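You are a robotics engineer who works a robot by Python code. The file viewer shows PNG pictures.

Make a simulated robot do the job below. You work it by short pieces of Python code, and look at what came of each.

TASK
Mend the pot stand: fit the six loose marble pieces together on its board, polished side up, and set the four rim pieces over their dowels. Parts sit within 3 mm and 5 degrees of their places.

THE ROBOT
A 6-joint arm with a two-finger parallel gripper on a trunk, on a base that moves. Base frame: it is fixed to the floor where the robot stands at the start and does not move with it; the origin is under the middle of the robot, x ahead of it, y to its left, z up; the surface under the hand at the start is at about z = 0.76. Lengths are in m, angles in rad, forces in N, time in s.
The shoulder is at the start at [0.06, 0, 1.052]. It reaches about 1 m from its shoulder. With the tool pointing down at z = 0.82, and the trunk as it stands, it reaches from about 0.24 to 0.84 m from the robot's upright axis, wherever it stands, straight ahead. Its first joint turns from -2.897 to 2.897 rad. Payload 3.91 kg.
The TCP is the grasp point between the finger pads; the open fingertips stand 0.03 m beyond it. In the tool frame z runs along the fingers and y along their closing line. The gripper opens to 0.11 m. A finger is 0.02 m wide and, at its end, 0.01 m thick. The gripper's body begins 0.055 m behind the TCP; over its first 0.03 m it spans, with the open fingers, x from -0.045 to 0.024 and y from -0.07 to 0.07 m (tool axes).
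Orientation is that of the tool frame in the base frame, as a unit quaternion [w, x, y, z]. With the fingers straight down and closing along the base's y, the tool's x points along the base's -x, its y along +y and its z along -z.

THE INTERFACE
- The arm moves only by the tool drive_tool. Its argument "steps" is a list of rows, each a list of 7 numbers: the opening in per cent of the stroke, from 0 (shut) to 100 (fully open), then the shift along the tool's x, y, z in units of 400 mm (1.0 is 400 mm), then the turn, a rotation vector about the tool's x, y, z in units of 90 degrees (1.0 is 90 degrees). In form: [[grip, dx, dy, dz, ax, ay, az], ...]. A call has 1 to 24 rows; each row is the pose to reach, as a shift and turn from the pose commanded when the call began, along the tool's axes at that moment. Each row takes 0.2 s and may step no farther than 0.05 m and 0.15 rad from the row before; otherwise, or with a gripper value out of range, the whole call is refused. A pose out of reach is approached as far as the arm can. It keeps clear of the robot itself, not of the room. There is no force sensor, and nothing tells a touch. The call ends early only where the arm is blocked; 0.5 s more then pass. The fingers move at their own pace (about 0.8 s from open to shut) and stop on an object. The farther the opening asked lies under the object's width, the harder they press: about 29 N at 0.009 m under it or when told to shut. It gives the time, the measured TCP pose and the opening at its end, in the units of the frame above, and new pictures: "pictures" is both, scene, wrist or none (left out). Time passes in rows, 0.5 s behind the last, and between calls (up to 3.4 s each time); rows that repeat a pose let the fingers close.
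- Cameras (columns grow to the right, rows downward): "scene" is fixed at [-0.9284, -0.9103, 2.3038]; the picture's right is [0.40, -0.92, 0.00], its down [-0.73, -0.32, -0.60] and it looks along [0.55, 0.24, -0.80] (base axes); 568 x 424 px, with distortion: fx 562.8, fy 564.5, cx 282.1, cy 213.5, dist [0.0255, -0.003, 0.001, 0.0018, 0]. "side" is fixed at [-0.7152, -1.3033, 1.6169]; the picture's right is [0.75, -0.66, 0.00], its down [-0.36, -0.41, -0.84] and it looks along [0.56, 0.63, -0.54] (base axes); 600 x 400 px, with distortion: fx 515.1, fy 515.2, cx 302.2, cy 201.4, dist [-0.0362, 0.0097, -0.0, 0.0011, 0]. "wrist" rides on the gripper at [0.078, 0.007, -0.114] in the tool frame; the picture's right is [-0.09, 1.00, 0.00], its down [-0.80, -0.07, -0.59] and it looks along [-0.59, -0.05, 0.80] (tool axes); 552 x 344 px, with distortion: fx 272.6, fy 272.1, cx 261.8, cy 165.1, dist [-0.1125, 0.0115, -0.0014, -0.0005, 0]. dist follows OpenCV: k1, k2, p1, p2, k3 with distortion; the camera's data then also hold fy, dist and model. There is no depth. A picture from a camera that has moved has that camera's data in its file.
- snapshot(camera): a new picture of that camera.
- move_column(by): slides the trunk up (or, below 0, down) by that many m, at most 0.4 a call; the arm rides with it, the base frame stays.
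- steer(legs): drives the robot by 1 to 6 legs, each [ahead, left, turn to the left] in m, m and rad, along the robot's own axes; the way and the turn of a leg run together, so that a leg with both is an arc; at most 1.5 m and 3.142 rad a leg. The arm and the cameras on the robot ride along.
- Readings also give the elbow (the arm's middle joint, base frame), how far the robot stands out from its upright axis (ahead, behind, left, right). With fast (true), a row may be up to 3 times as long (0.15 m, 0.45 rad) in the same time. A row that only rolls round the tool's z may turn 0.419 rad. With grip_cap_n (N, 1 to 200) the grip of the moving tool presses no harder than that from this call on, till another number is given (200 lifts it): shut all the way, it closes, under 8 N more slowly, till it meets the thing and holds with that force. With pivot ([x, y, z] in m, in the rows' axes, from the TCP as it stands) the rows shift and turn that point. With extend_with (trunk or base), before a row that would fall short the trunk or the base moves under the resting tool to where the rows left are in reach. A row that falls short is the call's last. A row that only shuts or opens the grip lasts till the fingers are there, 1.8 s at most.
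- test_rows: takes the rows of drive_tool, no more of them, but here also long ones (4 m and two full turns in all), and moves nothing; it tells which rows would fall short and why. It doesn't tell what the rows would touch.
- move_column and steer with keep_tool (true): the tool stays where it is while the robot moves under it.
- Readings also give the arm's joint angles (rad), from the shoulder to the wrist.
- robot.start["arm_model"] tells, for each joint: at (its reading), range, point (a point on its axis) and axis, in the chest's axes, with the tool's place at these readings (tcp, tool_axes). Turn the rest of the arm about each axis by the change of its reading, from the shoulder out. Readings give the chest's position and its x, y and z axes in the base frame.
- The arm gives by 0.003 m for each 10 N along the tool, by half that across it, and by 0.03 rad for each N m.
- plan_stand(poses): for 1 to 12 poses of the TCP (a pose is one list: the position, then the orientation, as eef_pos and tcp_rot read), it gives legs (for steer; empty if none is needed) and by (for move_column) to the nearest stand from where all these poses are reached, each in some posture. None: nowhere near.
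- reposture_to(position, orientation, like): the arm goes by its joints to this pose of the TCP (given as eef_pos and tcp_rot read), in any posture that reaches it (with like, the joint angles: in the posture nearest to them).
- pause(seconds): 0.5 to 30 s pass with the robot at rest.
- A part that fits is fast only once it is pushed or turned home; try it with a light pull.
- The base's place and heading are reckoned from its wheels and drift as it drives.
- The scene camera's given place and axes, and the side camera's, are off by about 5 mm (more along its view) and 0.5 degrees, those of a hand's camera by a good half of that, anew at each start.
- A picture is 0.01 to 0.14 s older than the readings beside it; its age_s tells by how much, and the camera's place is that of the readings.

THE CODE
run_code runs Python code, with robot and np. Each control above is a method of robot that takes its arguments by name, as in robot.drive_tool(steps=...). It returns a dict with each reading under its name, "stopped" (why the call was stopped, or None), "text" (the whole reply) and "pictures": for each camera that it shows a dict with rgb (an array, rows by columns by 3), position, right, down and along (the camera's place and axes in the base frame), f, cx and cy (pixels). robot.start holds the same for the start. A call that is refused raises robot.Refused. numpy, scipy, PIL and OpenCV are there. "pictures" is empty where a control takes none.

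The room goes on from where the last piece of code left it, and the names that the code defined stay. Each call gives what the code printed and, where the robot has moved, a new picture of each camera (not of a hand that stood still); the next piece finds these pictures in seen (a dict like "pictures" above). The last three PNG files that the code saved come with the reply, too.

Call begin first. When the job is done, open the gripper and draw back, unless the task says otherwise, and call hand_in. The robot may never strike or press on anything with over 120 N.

Request:
begin()

```text
The code runs in /workdir/runs/start0.
clock: 0.0
eef_pos: [0.3359, -0.3087, 1.0576]
tcp_rot: [-0.001, 0.0, 1.0, 0.0]
gripper_width: 0.1102
joint angles: [0.682, 0.372, 0.0, 1.67, 0.0, 1.101, -0.682]
elbow: [0.144, -0.0716, 1.4684]
trunk travel left (down, up): [-0.467, 0.073]
robot x, y, heading: [0.0005, 0.0003, -0.002]
stands out: [0.433, 0.28, 0.28, 0.379]
chest position: [0.0003, -0.0011, 1.0508]
chest axes: [[1.0, 0.0, -0.0004], [0.0, 1.0, 0.0009], [0.0004, -0.0009, 1.0]]
at 0 s; pictures: scene, wrist, side
```

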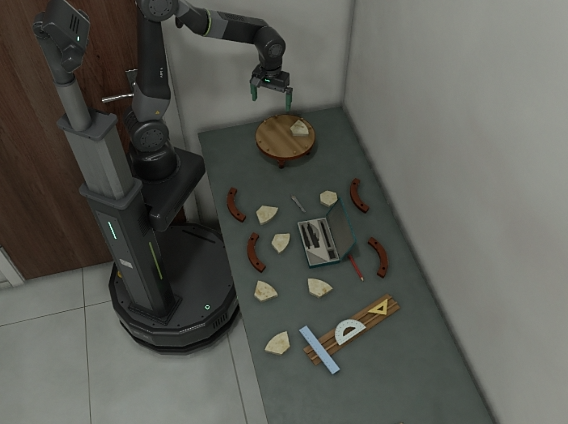

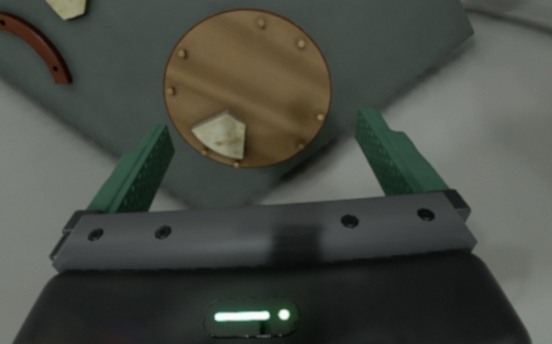

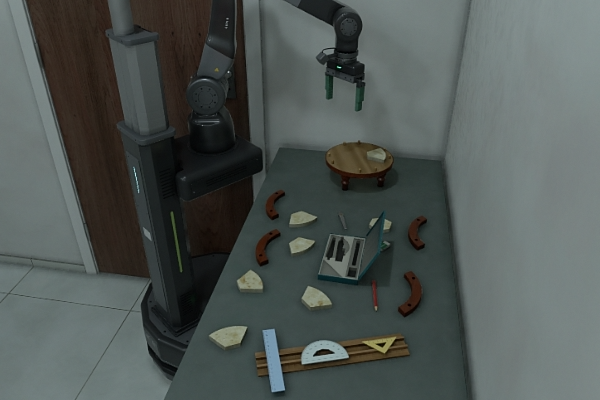

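```python
import cv2, json
from PIL import Image
print(robot.start.keys())
for k,v in robot.start.items():
    if k!='pictures': print(k, v)
for c,p in robot.start['pictures'].items():
    print(c, {k:v for k,v in p.items() if k!='rgb'})
def save(name, rgb, s=1, box=None):
    im = Image.fromarray(np.asarray(rgb).astype(np.uint8))
    if box: im = im.crop(box)
    im = im.resize((int(im.width*s), int(im.height*s)), Image.BICUBIC)
    im.save(name)
P=robot.start['pictures']
save('a.png',P['scene']['rgb'],4,(190,90,450,400))
save('b.png',P['side']['rgb'],4,(180,120,480,400))
save('c.png',P['wrist']['rgb'],3)
```

```text
dict_keys(['stopped', 'text', 'clock', 'eef_pos', 'tcp_rot', 'gripper_width', 'joint angles', 'elbow', 'trunk travel left (down, up)', 'robot x, y, heading', 'stands out', 'chest position', 'chest axes', 'pictures', 'arm_model'])
stopped None
text clock: 0.0
eef_pos: [0.3359, -0.3087, 1.0576]
tcp_rot: [-0.001, 0.0, 1.0, 0.0]
gripper_width: 0.1102
joint angles: [0.682, 0.372, 0.0, 1.67, 0.0, 1.101, -0.682]
elbow: [0.144, -0.0716, 1.4684]
trunk travel left (down, up): [-0.467, 0.073]
robot x, y, heading: [0.0005, 0.0003, -0.002]
stands out: [0.433, 0.28, 0.28, 0.379]
chest position: [0.0003, -0.0011, 1.0508]
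chest axes: [[1.0, 0.0, -0.0004], [0.0, 1.0, 0.0009], [0.0004, -0.0009, 1.0]]
clock 0.0
eef_pos [0.3359, -0.3087, 1.0576]
tcp_rot [-0.001, 0.0, 1.0, 0.0]
gripper_width 0.1102
joint angles [0.682, 0.372, 0.0, 1.67, 0.0, 1.101, -0.682]
elbow [0.144, -0.0716, 1.4684]
trunk travel left (down, up) [-0.467, 0.073]
robot x, y, heading [0.0005, 0.0003, -0.002]
stands out [0.433, 0.28, 0.28, 0.379]
chest position [0.0003, -0.0011, 1.0508]
chest axes [[1.0, 0.0, -0.0004], [0.0, 1.0, 0.0009], [0.0004, -0.0009, 1.0]]
arm_model {'at': [0.6826, 0.37141, 0.0, 1.66941, -0.00017, 1.10078, -0.6826], 'range': [[-2.86234, 2.86234], [-1.46608, 2.05949], [0.0, 0.0], [0.03491, 2.6529], [-2.86234, 2.86234], [-2.00713, 2.00713], [-3.00197, 3.00197]], 'point': [[0.0597, 0.0008, -0.1799], [0.0596, 0.0009, 0.0001], [0.0959, -0.0285, 0.1204], [0.1444, -0.0678, 0.4191], [0.2065, -0.1184, 0.3224], [0.3349, -0.3067, 0.2117], [0.3349, -0.3067, 0.1417]], 'axis': [[0.0004, -0.0009, -1.0], [0.6308, 0.7759, -0.0004], [0.0, 0.0, 0.0], [0.6308, 0.7759, -0.0004], [0.6919, -0.5628, -0.4522], [0.6308, 0.7759, -0.0005], [0.0003, -0.001, -1.0]], 'slides': [False, False, False, False, False, False, False], 'tcp': [0.3349, -0.3069, 0.0067], 'tool_axes': [[-1.0, 0.0, -0.0003], [0.0, 1.0, -0.001], [0.0003, -0.001, -1.0]]}
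scene {'position': array([-0.9284, -0.9103,  2.3038]), 'right': array([ 0.3979, -0.9174,  0.    ]), 'down': array([-0.732 , -0.3175, -0.6028]), 'along': array([ 0.553 ,  0.2398, -0.7979]), 'f': 562.8, 'cx': 282.1, 'cy': 213.5, 'fy': 564.5, 'dist': array([ 0.0255, -0.003 ,  0.001 ,  0.0018,  0.    ]), 'model': 'radial', 'age_s': 0.038}
wrist {'position': array([ 0.2582, -0.3021,  1.1716]), 'right': array([0.089 , 0.996 , 0.0016]), 'down': array([ 0.8005, -0.0725,  0.5949]), 'along': array([ 0.5927, -0.0517, -0.8038]), 'f': 272.6, 'cx': 261.8, 'cy': 165.1, 'fy': 272.1, 'dist': array([-0.1125,  0.0115, -0.0014, -0.0005,  0.    ]), 'model': 'radial', 'age_s': 0.021}
side {'position': array([-0.7152, -1.3033,  1.6169]), 'right': array([ 0.747 , -0.6648,  0.    ]), 'down': array([-0.3604, -0.405 , -0.8403]), 'along': array([ 0.5586,  0.6277, -0.5422]), 'f': 515.1, 'cx': 302.2, 'cy': 201.4, 'fy': 515.2, 'dist': array([-0.0362,  0.0097, -0.    ,  0.0011,  0.    ]), 'model': 'radial', 'age_s': 0.048}
at 0 s; pictures: a.png, b.png, c.png
```

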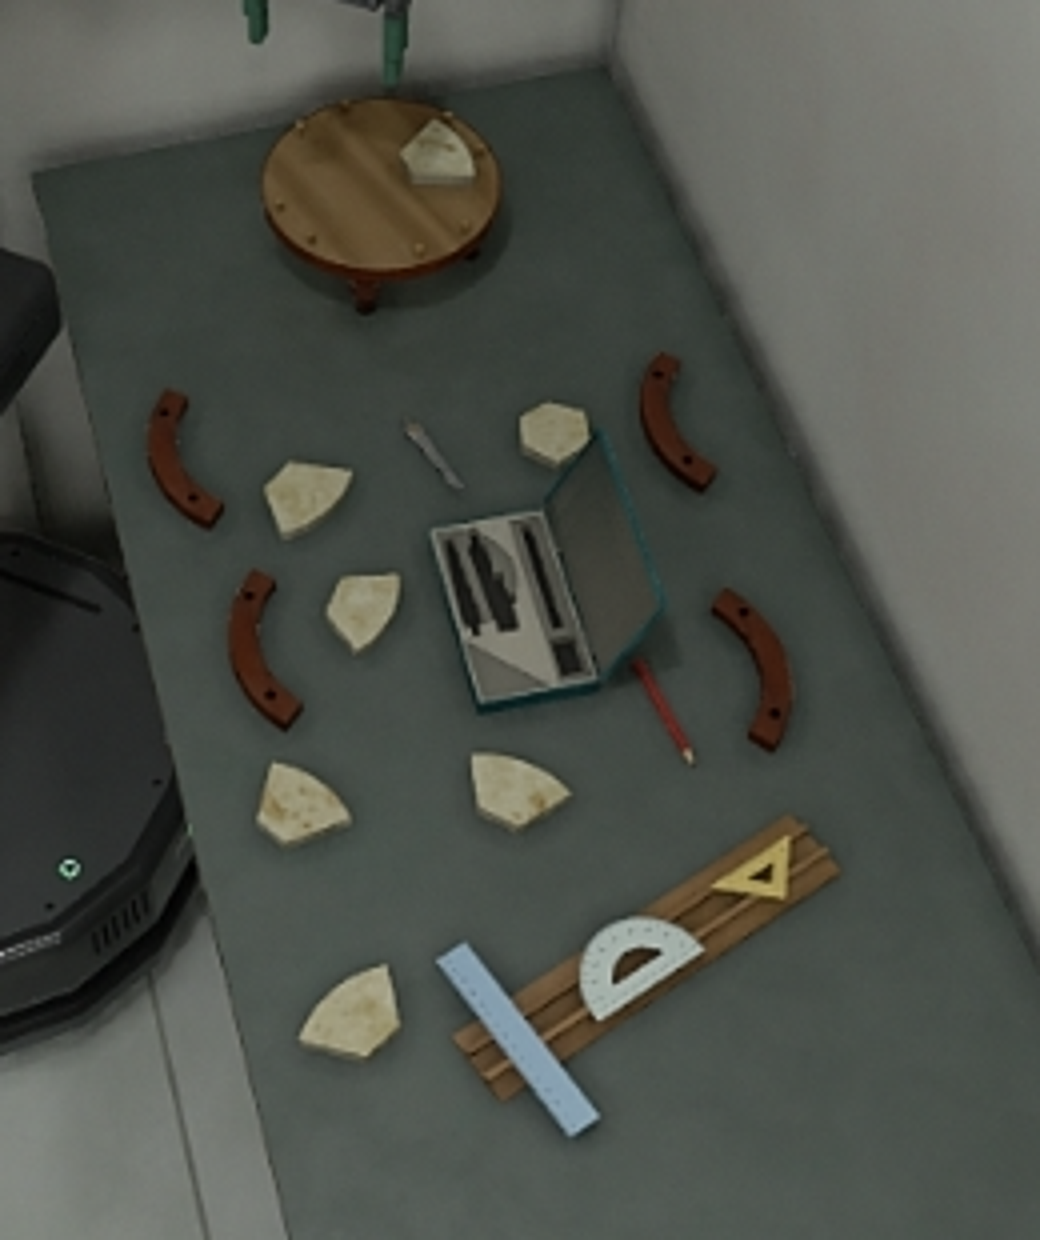

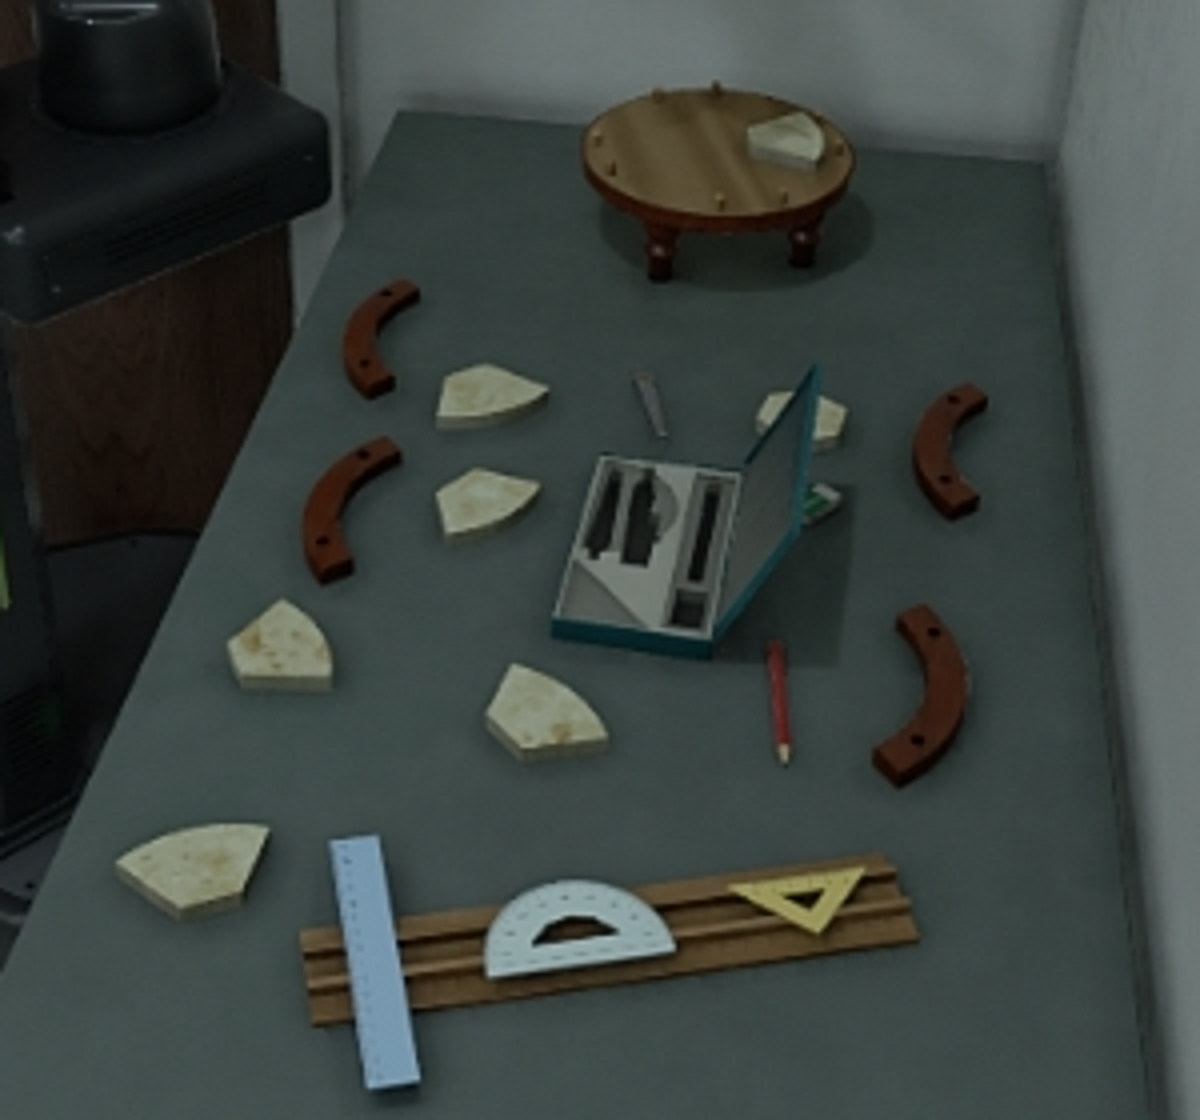

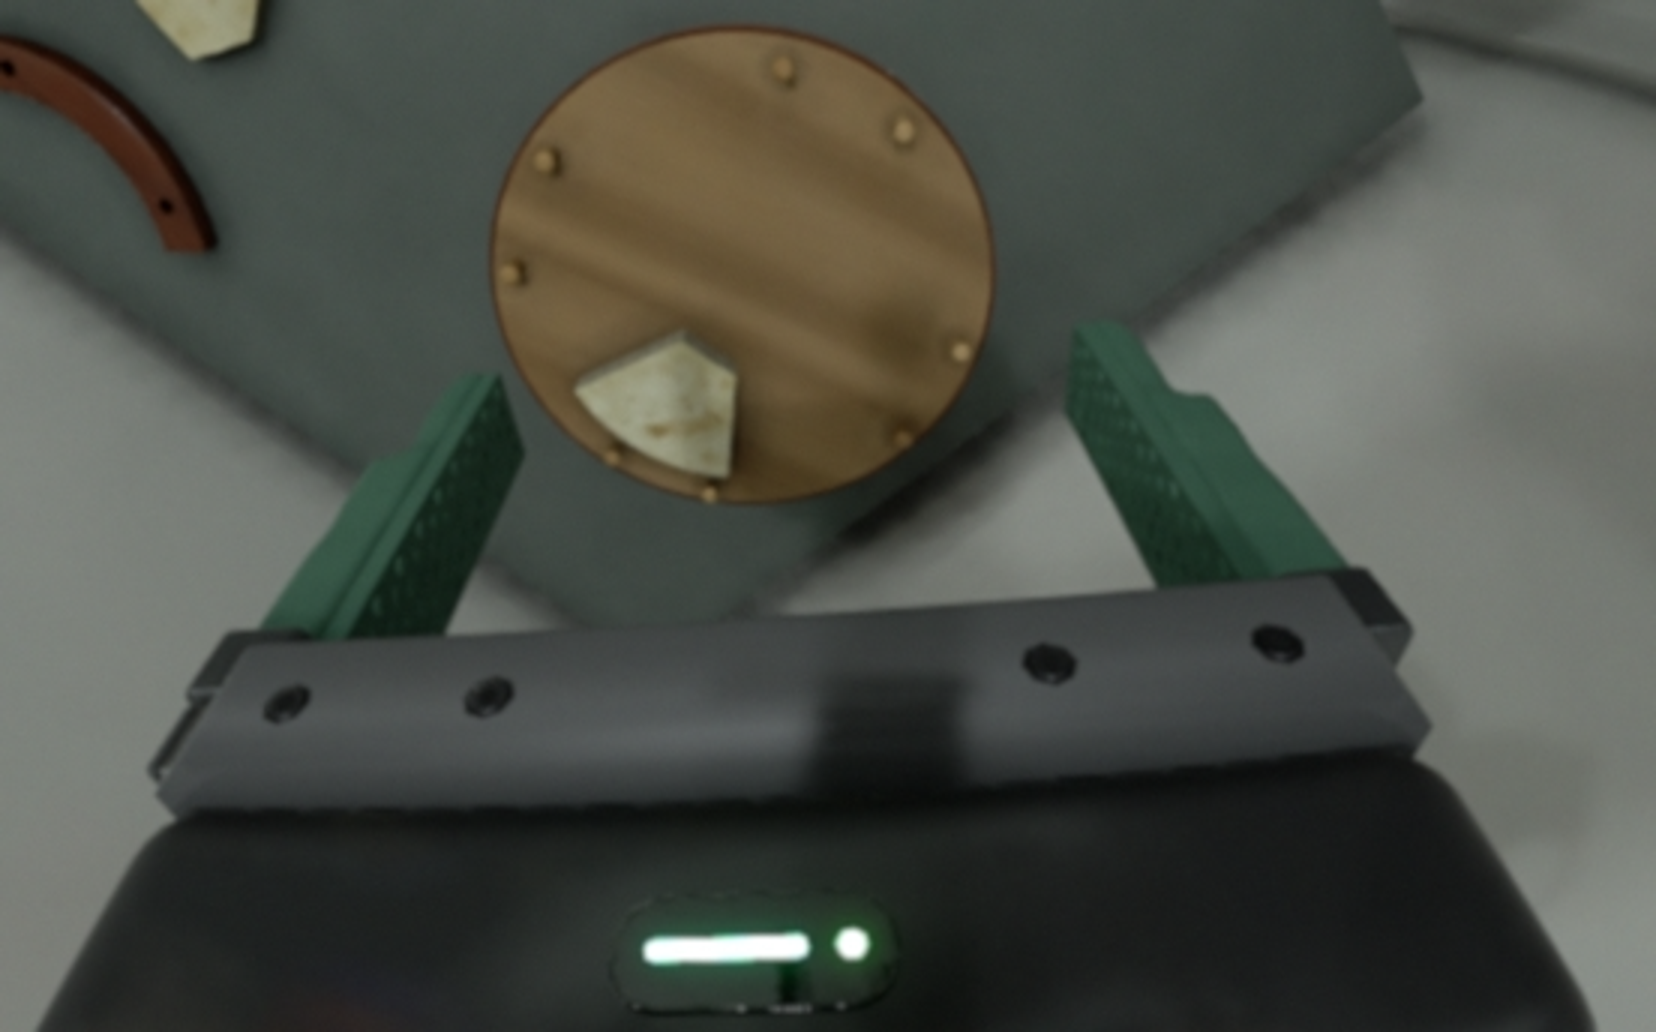

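```python
from scipy.spatial.transform import Rotation as Rot
def camR(p):
    R=np.array([p['right'],p['down'],p['along']],float)
    U,_,Vt=np.linalg.svd(R); return U@Vt
def Kof(p): return np.array([[p['f'],0,p['cx']],[0,p['fy'],p['cy']],[0,0,1.]])
def proj(p,X):
    X=np.asarray(X,float); sh=X.shape[:-1]
    Y=(X.reshape(-1,3)-p['position'])@camR(p).T
    x=Y[:,0]/Y[:,2]; y=Y[:,1]/Y[:,2]
    k1,k2,p1,p2,k3=p['dist']; r2=x*x+y*y
    d=1+k1*r2+k2*r2*r2+k3*r2**3
    xd=x*d+2*p1*x*y+p2*(r2+2*x*x); yd=y*d+p1*(r2+2*y*y)+2*p2*x*y
    uv=np.stack([p['f']*xd+p['cx'],p['fy']*yd+p['cy']],-1)
    uv[(Y[:,2]<=0)|(r2>3)]=-1000
    return uv.reshape(sh+(2,))
def ray(p,uv):
    uv=np.asarray(uv,float).reshape(-1,1,2)
    n=cv2.undistortPointsIter(uv,Kof(p),np.asarray(p['dist'],float),None,None,(cv2.TERM_CRITERIA_COUNT|cv2.TERM_CRITERIA_EPS,50,1e-9)).reshape(-1,2)
    d=np.c_[n,np.ones(len(n))]@camR(p)
    return d/np.linalg.norm(d,axis=1,keepdims=True)
def onz(p,uv,z):
    d=ray(p,uv); t=(z-p['position'][2])/d[:,2]
    return p['position']+d*t[:,None]
def tri(ps,uvs):
    A=np.zeros((3,3)); b=np.zeros(3)
    for p,uv in zip(ps,uvs):
        d=ray(p,uv)[0]; M=np.eye(3)-np.outer(d,d); A+=M; b+=M@p['position']
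    return np.linalg.solve(A,b)
def ortho(p,x0,x1,y0,y1,z,res):
    # picture: right=+x, up=+y
    xs=np.arange(x0,x1,res); ys=np.arange(y1,y0,-res)
    X,Y=np.meshgrid(xs,ys)
    uv=proj(p,np.stack([X,Y,np.full_like(X,z)],-1)).astype(np.float32)
    return cv2.remap(np.asarray(p['rgb']).astype(np.uint8),uv[...,0],uv[...,1],cv2.INTER_CUBIC)
def grid(im,x0,x1,y0,y1,res,step=0.1):
    im=im.copy()
    for x in np.arange(np.ceil(x0/step)*step,x1,step):
        c=int(round((x-x0)/res)); cv2.line(im,(c,0),(c,im.shape[0]),(90,160,255),1); cv2.putText(im,'%.2f'%x,(c+2,12),0,0.45,(255,255,0),1)
    for y in np.arange(np.ceil(y0/step)*step,y1,step):
        r=int(round((y1-y)/res)); cv2.line(im,(0,r),(im.shape[1],r),(90,160,255),1); cv2.putText(im,'%.2f'%y,(2,r-2),0,0.45,(255,255,0),1)
    return im
B=(-0.5,0.7,-1.2,0.1)
save('a.png',grid(ortho(P['scene'],*B,0.77,0.001),*B,0.001))
save('b.png',grid(ortho(P['side'],*B,0.77,0.001),*B,0.001))
print(tri([P['scene'],P['side'],P['wrist']],[(190+437/4,90+120/4),(180+803/4,120+113/4),(730/3,476/3)]))
print(tri([P['scene'],P['side']],[(190+385/4,90+965/4),(180+270/4,120+826/4)]))
print(tri([P['scene'],P['side']],[(190+352/4,90+470/4),(180+548/4,120+388/4)]))
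import time
```

```text
[ 0.4846788  -0.35269875  0.85271154]
[-0.27299429 -0.63555866  0.78719887]
[ 0.12972098 -0.42957672  0.78678933]
at 0 s; pictures: a.png, b.png
```

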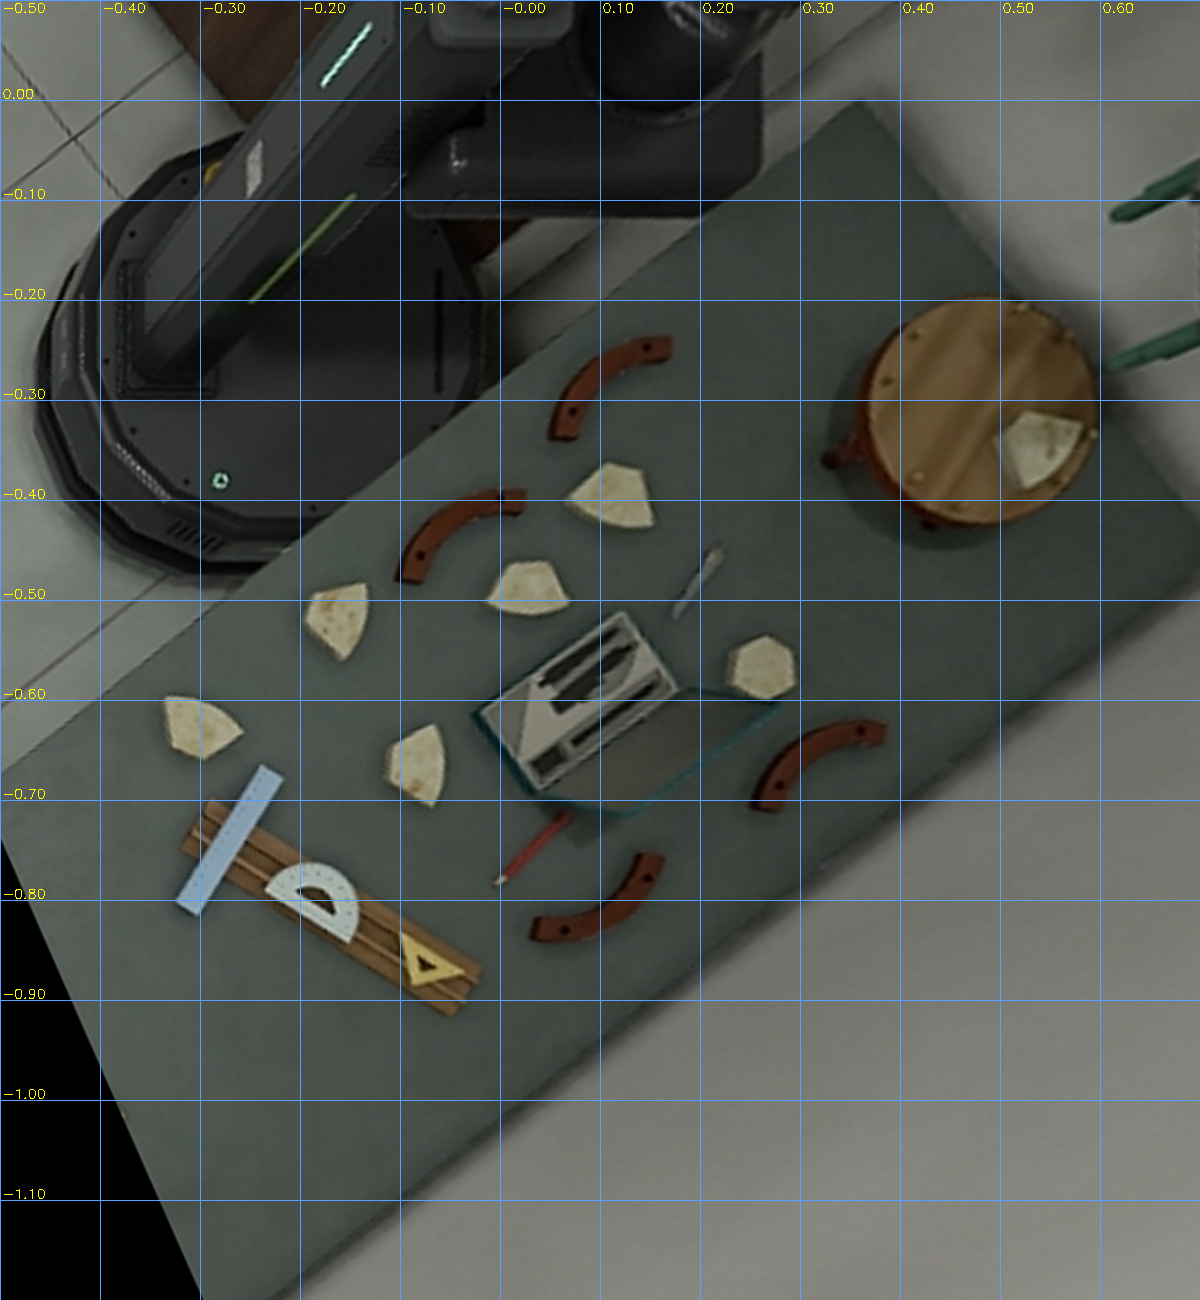

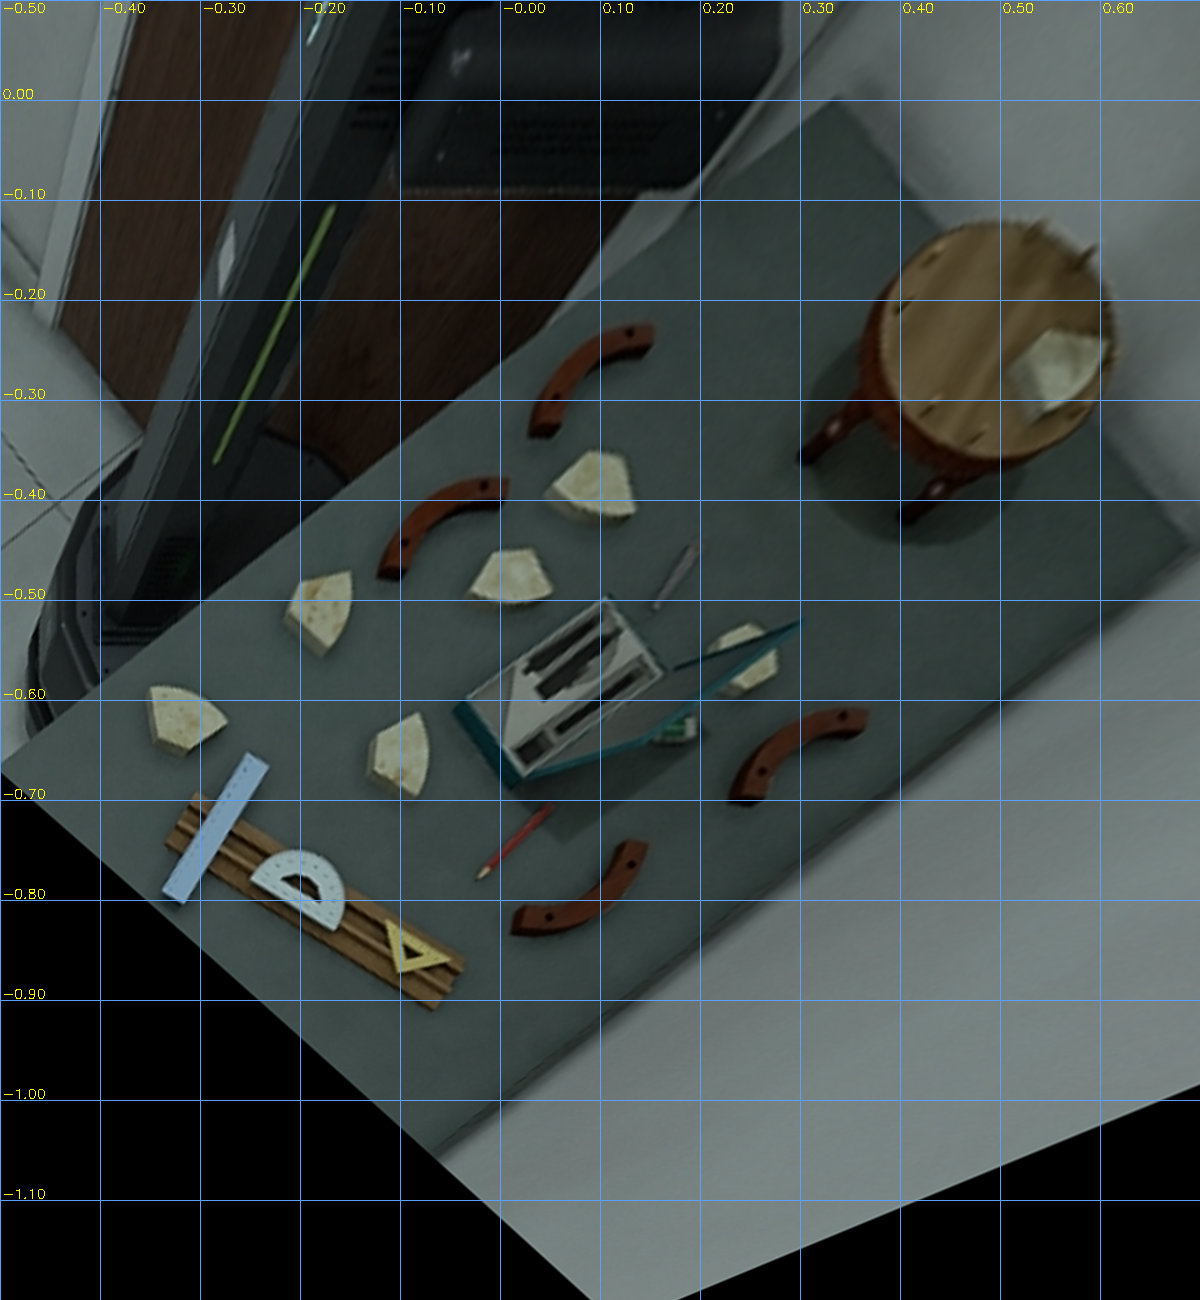

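```python
import pickle
R0=np.diag([-1.,1,-1])
def Rtool(psi,tilt=0,roll=0):
    # psi (deg): heading the camera looks to; tilt>0 turns the camera's view toward straight down
    return Rot.from_euler('z',psi,degrees=True).as_matrix()@Rot.from_euler('y',tilt,degrees=True).as_matrix()@Rot.from_euler('x',roll,degrees=True).as_matrix()@R0
def q2R(q): return Rot.from_quat([q[1],q[2],q[3],q[0]]).as_matrix()
def R2q(R):
    q=Rot.from_matrix(R).as_quat(); return [q[3],q[0],q[1],q[2]]
ST={'r':robot.start,'grip':100.}
def cur(): 
    r=ST['r']; return np.array(r['eef_pos'],float), q2R(r['tcp_rot'])
def psi_of(R): return np.degrees(np.arctan2(-R[0,1],R[1,1]))
def rows_for(wps,grip,p0,Rc,step=0.035,astep=0.12):
    rows=[]; pa,Ra=p0,Rc
    for (pb,Rb) in wps:
        pb=np.asarray(pb,float)
        rv=Rot.from_matrix(Ra.T@Rb).as_rotvec()
        n=int(max(1,np.ceil(np.linalg.norm(pb-pa)/step),np.ceil(np.linalg.norm(rv)/astep)))
        for i in range(1,n+1):
            rows.append((pa+(pb-pa)*i/n, Ra@Rot.from_rotvec(rv*i/n).as_matrix()))
        pa,Ra=pb,Rb
    return rows
def rel(rows,grip,p0,Rc):
    return [[float(grip)]+list(map(float,Rc.T@(p-p0)/0.4))+list(map(float,Rot.from_matrix(Rc.T@R).as_rotvec()/(np.pi/2))) for p,R in rows]
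def path(wps,grip=None,step=0.035,astep=0.12,hold=1,**kw):
    if grip is None: grip=ST['grip']
    ST['grip']=grip
    p0,Rc=cur()
    rows=rows_for(wps,grip,p0,Rc,step,astep); rows+= [rows[-1]]*hold
    while rows:
        ch,rows=rows[:22],rows[22:]
        r=robot.drive_tool(steps=rel(ch,grip,p0,Rc),**kw); ST['r']=r
        if r['stopped']:
            print('STOPPED',r['stopped'],r['text']); raise RuntimeError('stopped')
        p0,Rc=ch[-1]
    return r
def goto(p,R,grip=None,**kw): return path([(p,R)],grip,**kw)
def test(wps):
    p0,Rc=cur()
    return robot.test_rows(steps=rel([(np.asarray(p,float),R) for p,R in wps],ST['grip'],p0,Rc))['text']
VIEWS=[]
def snap(tag=''):
    s=robot.snapshot(camera='wrist'); p=dict(s['pictures']['wrist'])
    if 'eef_pos' in s: ST['r']=s
    p['tp'],p['tR']=cur(); p['tag']=tag; p['w']=ST['r']['gripper_width']; p['q']=ST['r']['joint angles']
    VIEWS.append(p); return p
def status():
    p,R=cur(); r=ST['r']
    print('tcp',np.round(p,4),'psi %.2f'%psi_of(R),'z-axis',np.round(R[:,2],4),'w',r['gripper_width'],'q',r['joint angles'],'chest',r['chest position'])
CAM_T=np.array([0.078,0.007,-0.114]); CAM_A=np.array([-0.5927,-0.0517,0.8038])
def lookpose(target,psi,tilt,dist):
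    R=Rtool(psi,tilt); a=R@CAM_A
    return np.asarray(target)-a*dist-R@CAM_T, R
s=robot.snapshot(camera='wrist'); print(s.keys(), s['text'])
print(np.round(Rtool(0,30)@CAM_A,3))
print(lookpose([0.42,-0.33,0.83],0,30,0.25))
for xy in [(0.09,-0.81),(-0.3,-0.63),(0.1,-0.28),(0.3,-0.67)]:
    print(xy,test([([xy[0],xy[1],0.79],Rtool(-60))]))
```

```text
dict_keys(['stopped', 'text', 'taken', 'pictures']) taken
[ 0.111 -0.052 -0.992]
(array([ 0.40270167, -0.324075  ,  0.94038841]), array([[-0.8660254,  0.       , -0.5      ],
       [ 0.       ,  1.       ,  0.       ],
       [ 0.5      ,  0.       , -0.8660254]]))
(0.09, -0.81) would fall short: row 1 (row 1: joint 3 at its end (1 is at the shoulder); short by 0.025 m and 0.035 rad; no clear posture reaches the last pose from here; it does with the base 0.0 m ahead and -0.1 to the left; it does with the tool turned by [-0.454, -0.262, 0.0] rad about the base axes; with extend_with the robot looks for a place from which the rows are in reach)
(-0.3, -0.63) every row is in reach
(0.1, -0.28) every row is in reach
(0.3, -0.67) every row is in reach
at 0 s; pictures: scene, wrist, side
```

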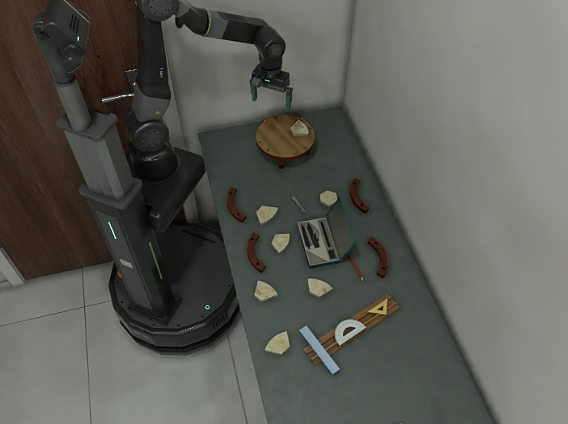

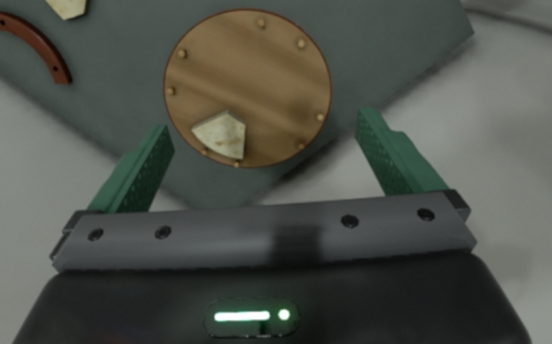

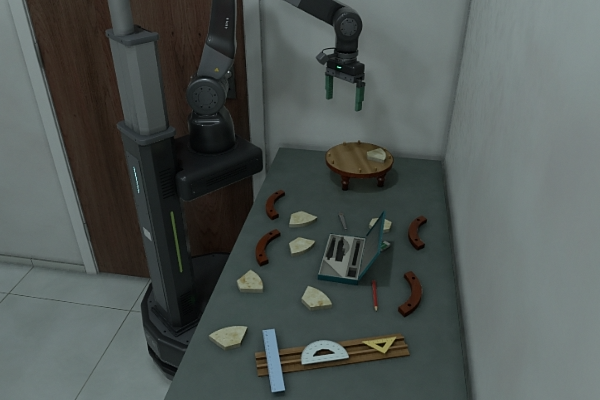

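```python
for z in (0.76,0.78):
    print('z',z)
    print('scene corners',np.round(onz(P['scene'],[(198,133),(343,107),(262,400),(495,422)],z),3))
    print('side corners',np.round(onz(P['side'],[(280,147.5),(442,160),(170,395),(470,395)],z),3))
    print('wrist',np.round(onz(P['wrist'],[(473,32),(380,110),(280,182),(0,75),(120,160)],z),3))
def vline(p,uvs):
    d=ray(p,uvs); return p['position'][:2], d[:,:2]/np.linalg.norm(d[:,:2],axis=1,keepdims=True)
print(vline(P['scene'],[(357,2),(350,50),(344,100)]),vline(P['side'],[(470,2),(455,90),(444,155)]))
o1,d1=vline(P['scene'],[(350,50)]);o2,d2=vline(P['side'],[(455,90)])
t=np.linalg.solve(np.c_[d1[0],-d2[0]],o2-o1); print(o1+d1[0]*t[0])
save('a.png',np.clip(P['scene']['rgb']*1.6,0,255),3,(100,0,450,250))
save('b.png',np.clip(P['side']['rgb']*1.6,0,255),3,(150,0,520,260))
```

```text
z 0.76
scene corners [[ 0.368  0.005  0.76 ]
 [ 0.727 -0.458  0.76 ]
 [-0.467 -0.65   0.76 ]
 [-0.27  -1.244  0.76 ]]
side corners [[ 0.349  0.015  0.76 ]
 [ 0.713 -0.437  0.76 ]
 [-0.487 -0.659  0.76 ]
 [-0.051 -1.048  0.76 ]]
wrist [[ 0.344  0.009  0.76 ]
 [ 0.465 -0.121  0.76 ]
 [ 0.606 -0.297  0.76 ]
 [ 0.335 -0.75   0.76 ]
 [ 0.525 -0.597  0.76 ]]
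z 0.78
scene corners [[ 0.351 -0.007  0.78 ]
 [ 0.706 -0.464  0.78 ]
 [-0.473 -0.653  0.78 ]
 [-0.279 -1.239  0.78 ]]
side corners [[ 0.324 -0.016  0.78 ]
 [ 0.68  -0.457  0.78 ]
 [-0.493 -0.675  0.78 ]
 [-0.066 -1.054  0.78 ]]
wrist [[ 0.339 -0.007  0.78 ]
 [ 0.455 -0.13   0.78 ]
 [ 0.589 -0.297  0.78 ]
 [ 0.331 -0.729  0.78 ]
 [ 0.512 -0.583  0.78 ]]
(array([-0.9284, -0.9103]), array([[0.96551975, 0.26032983],
       [0.96483337, 0.26286227],
       [0.96473488, 0.2632235 ]])) (array([-0.7152, -1.3033]), array([[0.85709771, 0.51515388],
       [0.85654084, 0.51607924],
       [0.8562825 , 0.51650778]]))
[ 0.6514239  -0.47988775]
at 0 s; pictures: a.png, b.png
```

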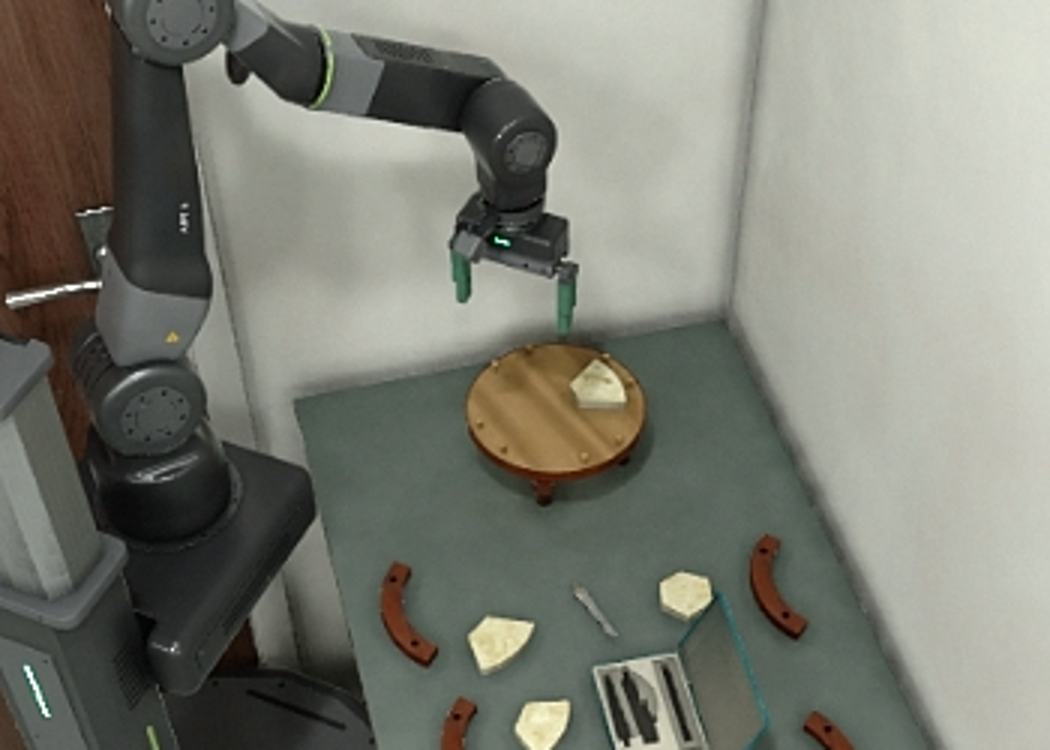

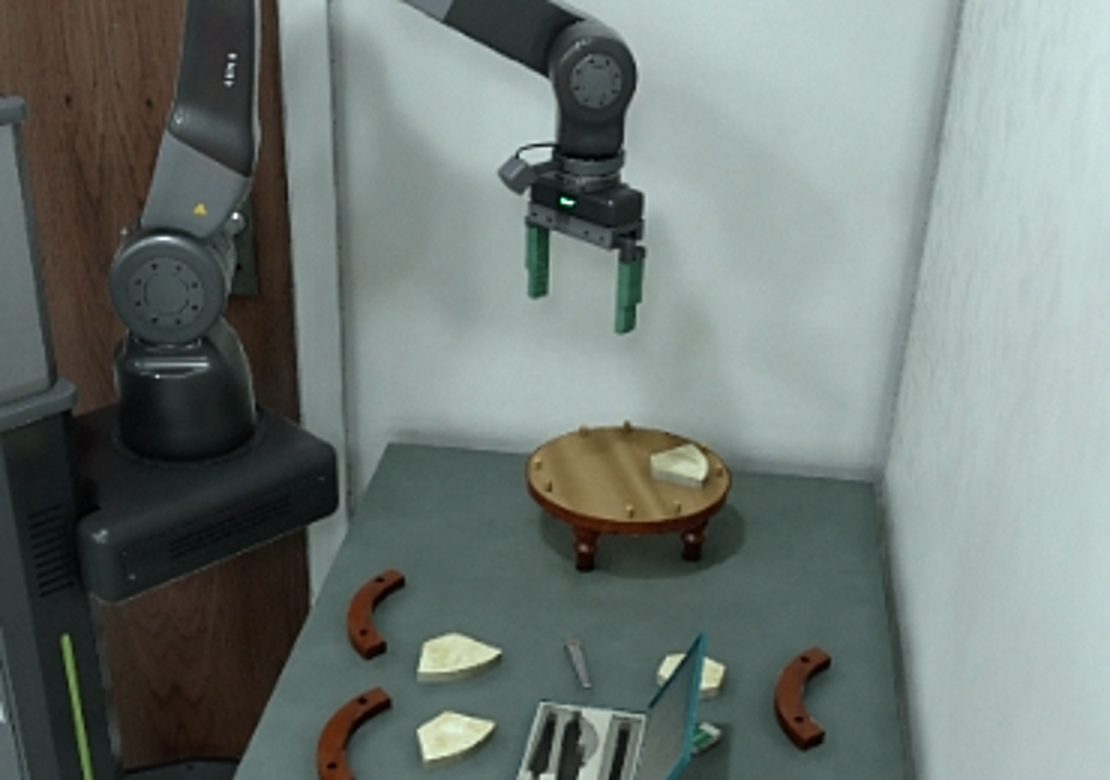

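```python
N1=np.array([0.76,0.65]); O1=0.267; N2=np.array([0.63,-0.78]); O2=0.796
BODY=np.array([[x,y,z] for x in(-0.045,0.03) for y in(-0.075,0.075) for z in(-0.055,-0.12)]+[[0.105,y,-0.12] for y in(-0.025,0.035)]+[[0.045*np.cos(a),0.045*np.sin(a),-0.21] for a in np.arange(0,6.28,0.785)])
def wallclr(p,R):
    X=np.asarray(p)+BODY@R.T
    return round(O1-(X[:,:2]@N1).max(),3), round(O2-(X[:,:2]@N2).max(),3)
LOOK=np.array([-0.417,-0.036,0.935]); LOOK/=np.linalg.norm(LOOK)
def lookpose(target,psi,tilt,dist):
    R=Rtool(psi,tilt); a=R@LOOK
    return np.asarray(target)-a*dist-R@CAM_T, R
SC=np.array([0.415,-0.335,0.83])
plan=[(0,0,0.30),(-40,0,0.30),(-75,0,0.30),(-40,20,0.30),(0,20,0.30),(40,10,0.30),(40,0,0.26),(80,0,0.30)]
for a in plan:
    p,R=lookpose(SC,*a); print(a,np.round(p,3),wallclr(p,R))
for a in plan[:4]:
    p,R=lookpose(SC,*a); goto(p,R); v=snap('stand'); status(); print(np.round(v['tp']-p,4),np.round(Rot.from_matrix(v['tR']@R.T).as_rotvec(),4))
def sheet(name,vs,s=1.5,cols=2,rows=(0,230)):
    ims=[cv2.resize(np.asarray(v['rgb'])[rows[0]:rows[1]].astype(np.uint8),None,fx=s,fy=s,interpolation=cv2.INTER_CUBIC) for v in vs]
    while len(ims)%cols: ims.append(ims[0]*0)
    Image.fromarray(np.vstack([np.hstack(ims[i:i+cols]) for i in range(0,len(ims),cols)])).save(name)
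sheet('a.png',VIEWS)
```

```text
(0, 0, 0.3) [ 0.371 -0.331  0.99 ] (np.float64(0.118), np.float64(0.217))
(-40, 0, 0.3) [ 0.383 -0.304  0.99 ] (np.float64(0.092), np.float64(0.259))
(-75, 0, 0.3) [ 0.407 -0.291  0.99 ] (np.float64(0.067), np.float64(0.241))
(-40, 20, 0.3) [ 0.427 -0.341  0.995] (np.float64(0.076), np.float64(0.149))
(0, 20, 0.3) [ 0.428 -0.331  0.995] (np.float64(0.045), np.float64(0.157))
(40, 10, 0.3) [ 0.401 -0.342  0.995] (np.float64(0.104), np.float64(0.201))
(40, 0, 0.26) [ 0.392 -0.351  0.953] (np.float64(0.151), np.float64(0.199))
(80, 0, 0.3) [ 0.404 -0.378  0.99 ] (np.float64(0.123), np.float64(0.159))
tcp [ 0.3708 -0.3313  0.9905] psi -0.00 z-axis [-0.002  0.    -1.   ] w 0.1102 q [0.672, 0.553, 0.0, 1.63, 0.0, 0.958, -0.672] chest [0.0005, -0.0012, 1.0508]
[-0.0001  0.0002  0.0007] [0.    0.002 0.   ]
tcp [ 0.382  -0.3034  0.9895] psi -40.13 z-axis [ 6.3e-03 -2.0e-04 -1.0e+00] w 0.1102 q [0.607, 0.532, 0.0, 1.669, 0.003, 0.935, 0.093] chest [0.0006, -0.0012, 1.0508]
[-0.0015  0.0005 -0.0003] [-0.0002 -0.0063 -0.0023]
tcp [ 0.4081 -0.2905  0.9903] psi -75.05 z-axis [-4.0e-04  2.8e-03 -1.0e+00] w 0.1102 q [0.553, 0.55, 0.0, 1.634, 0.0, 0.958, 0.756] chest [0.0007, -0.0011, 1.0508]
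[0.0011 0.001  0.0005] [ 0.0028  0.0004 -0.0008]
tcp [ 0.4276 -0.341   0.9941] psi -39.76 z-axis [-0.2631  0.2167 -0.9401] w 0.1102 q [0.627, 0.775, 0.0, 1.255, 0.019, 1.457, 0.061] chest [0.0005, -0.0012, 1.0508]
[ 0.0002 -0.0002 -0.0012] [-0.0022  0.0002  0.0042]
at 7 s; pictures: scene, wrist, side, a.png
```

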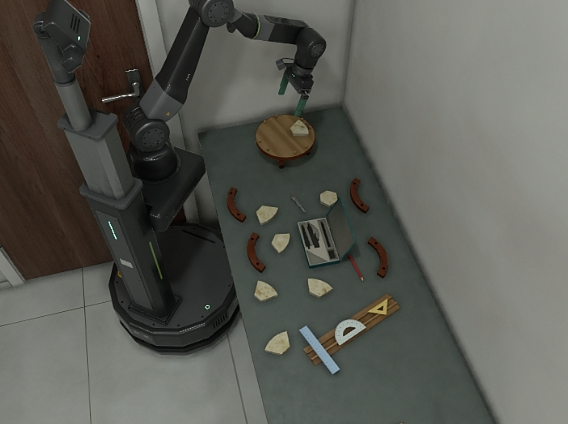

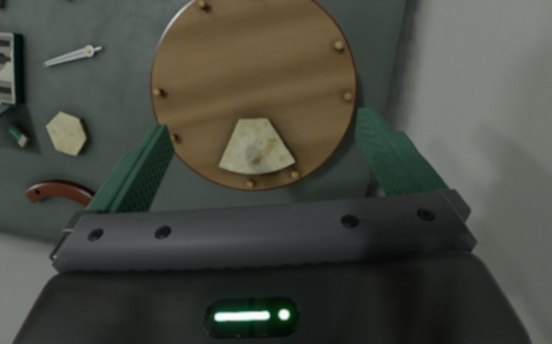

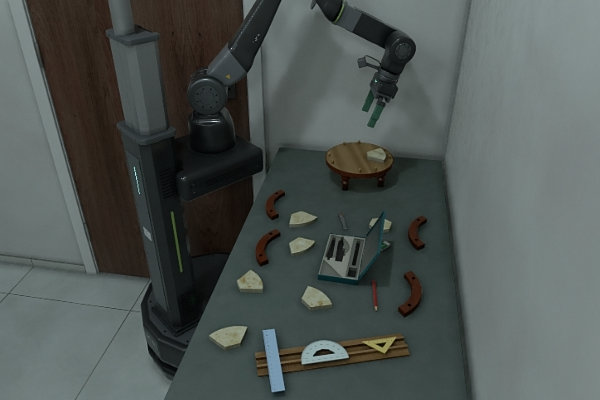

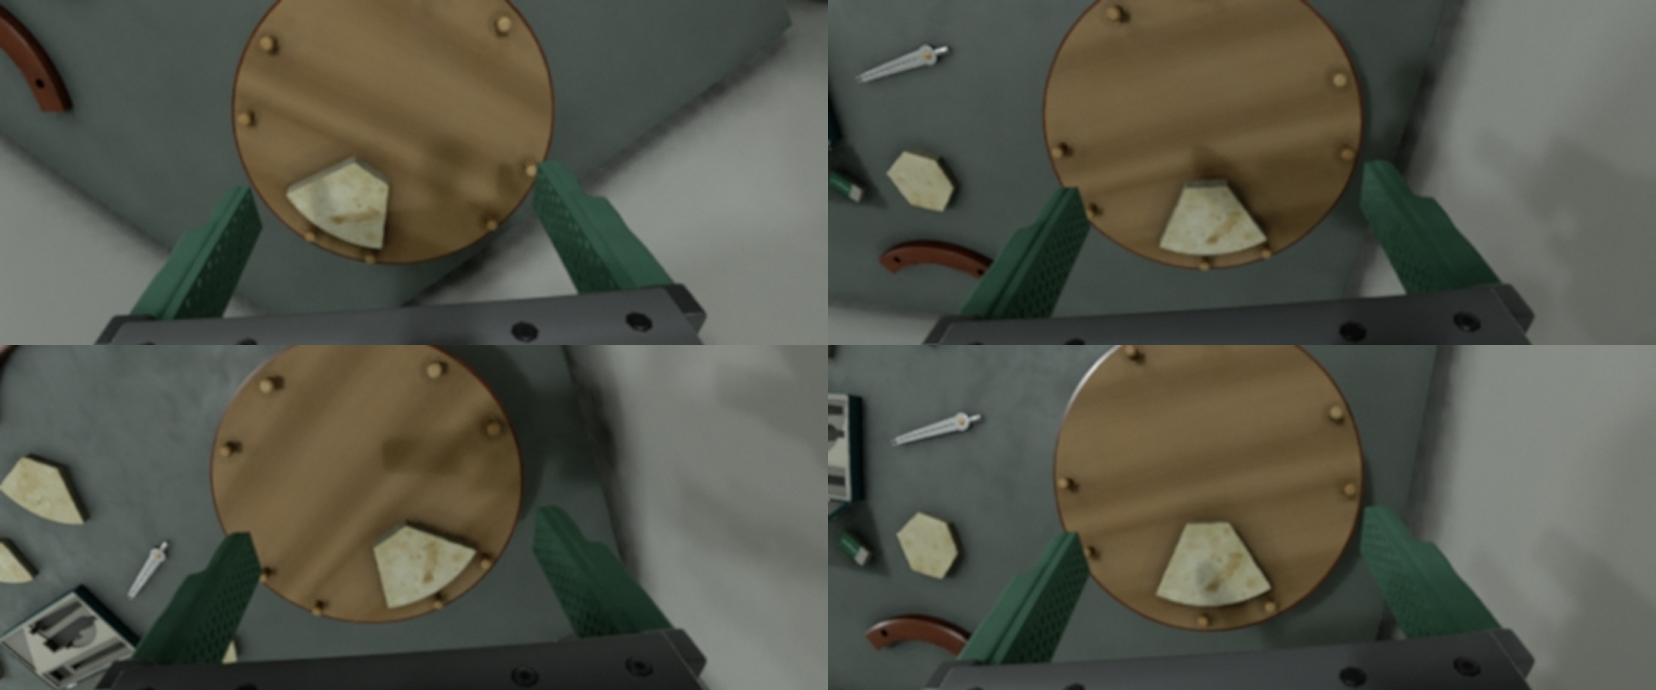

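```python
for v in VIEWS:
    print(np.round(v['tR'].T@(v['position']-v['tp']),4), np.round(Rot.from_matrix(v['tR'].T@camR(v).T).as_rotvec(),4), v['age_s'])
r=robot.pause(seconds=1.0); ST['r']=r; status(); print(r['tcp_rot'])
v=snap('stand'); print(v['position'],VIEWS[-2]['position'])
d=np.abs(v['rgb'].astype(float)-VIEWS[-2]['rgb']).mean(); print(d)
g0=cv2.cvtColor(VIEWS[-2]['rgb'].astype(np.uint8),cv2.COLOR_RGB2GRAY).astype(np.float32)[0:120,0:350]
g1=cv2.cvtColor(v['rgb'].astype(np.uint8),cv2.COLOR_RGB2GRAY).astype(np.float32)[0:120,0:350]
print(cv2.phaseCorrelate(g0,g1))
save('a.png',v['rgb'],5,(140,0,380,200))
```

```text
[ 0.0777  0.0069 -0.1132] [-0.4827 -0.5262  1.5964] 0.029
[ 0.0772  0.0078 -0.1129] [-0.4811 -0.526   1.597 ] 0.048
[ 0.0783  0.0066 -0.1132] [-0.4818 -0.5285  1.5961] 0.041
[ 0.0784  0.0053 -0.1149] [-0.4832 -0.525   1.597 ] 0.033
tcp [ 0.4277 -0.3412  0.9939] psi -39.85 z-axis [-0.2635  0.2151 -0.9404] w 0.1102 q [0.627, 0.775, 0.0, 1.255, 0.019, 1.456, 0.065] chest [0.0006, -0.0013, 1.0508]
[-0.163, 0.336, 0.926, 0.057]
[ 0.4048 -0.3147  1.1286] [ 0.4046 -0.3147  1.1288]
5.372229946073475
((0.06166390025765622, -0.03901621671263911), 0.9889549142343027)
at 8 s; pictures: scene, wrist, side, a.png
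```

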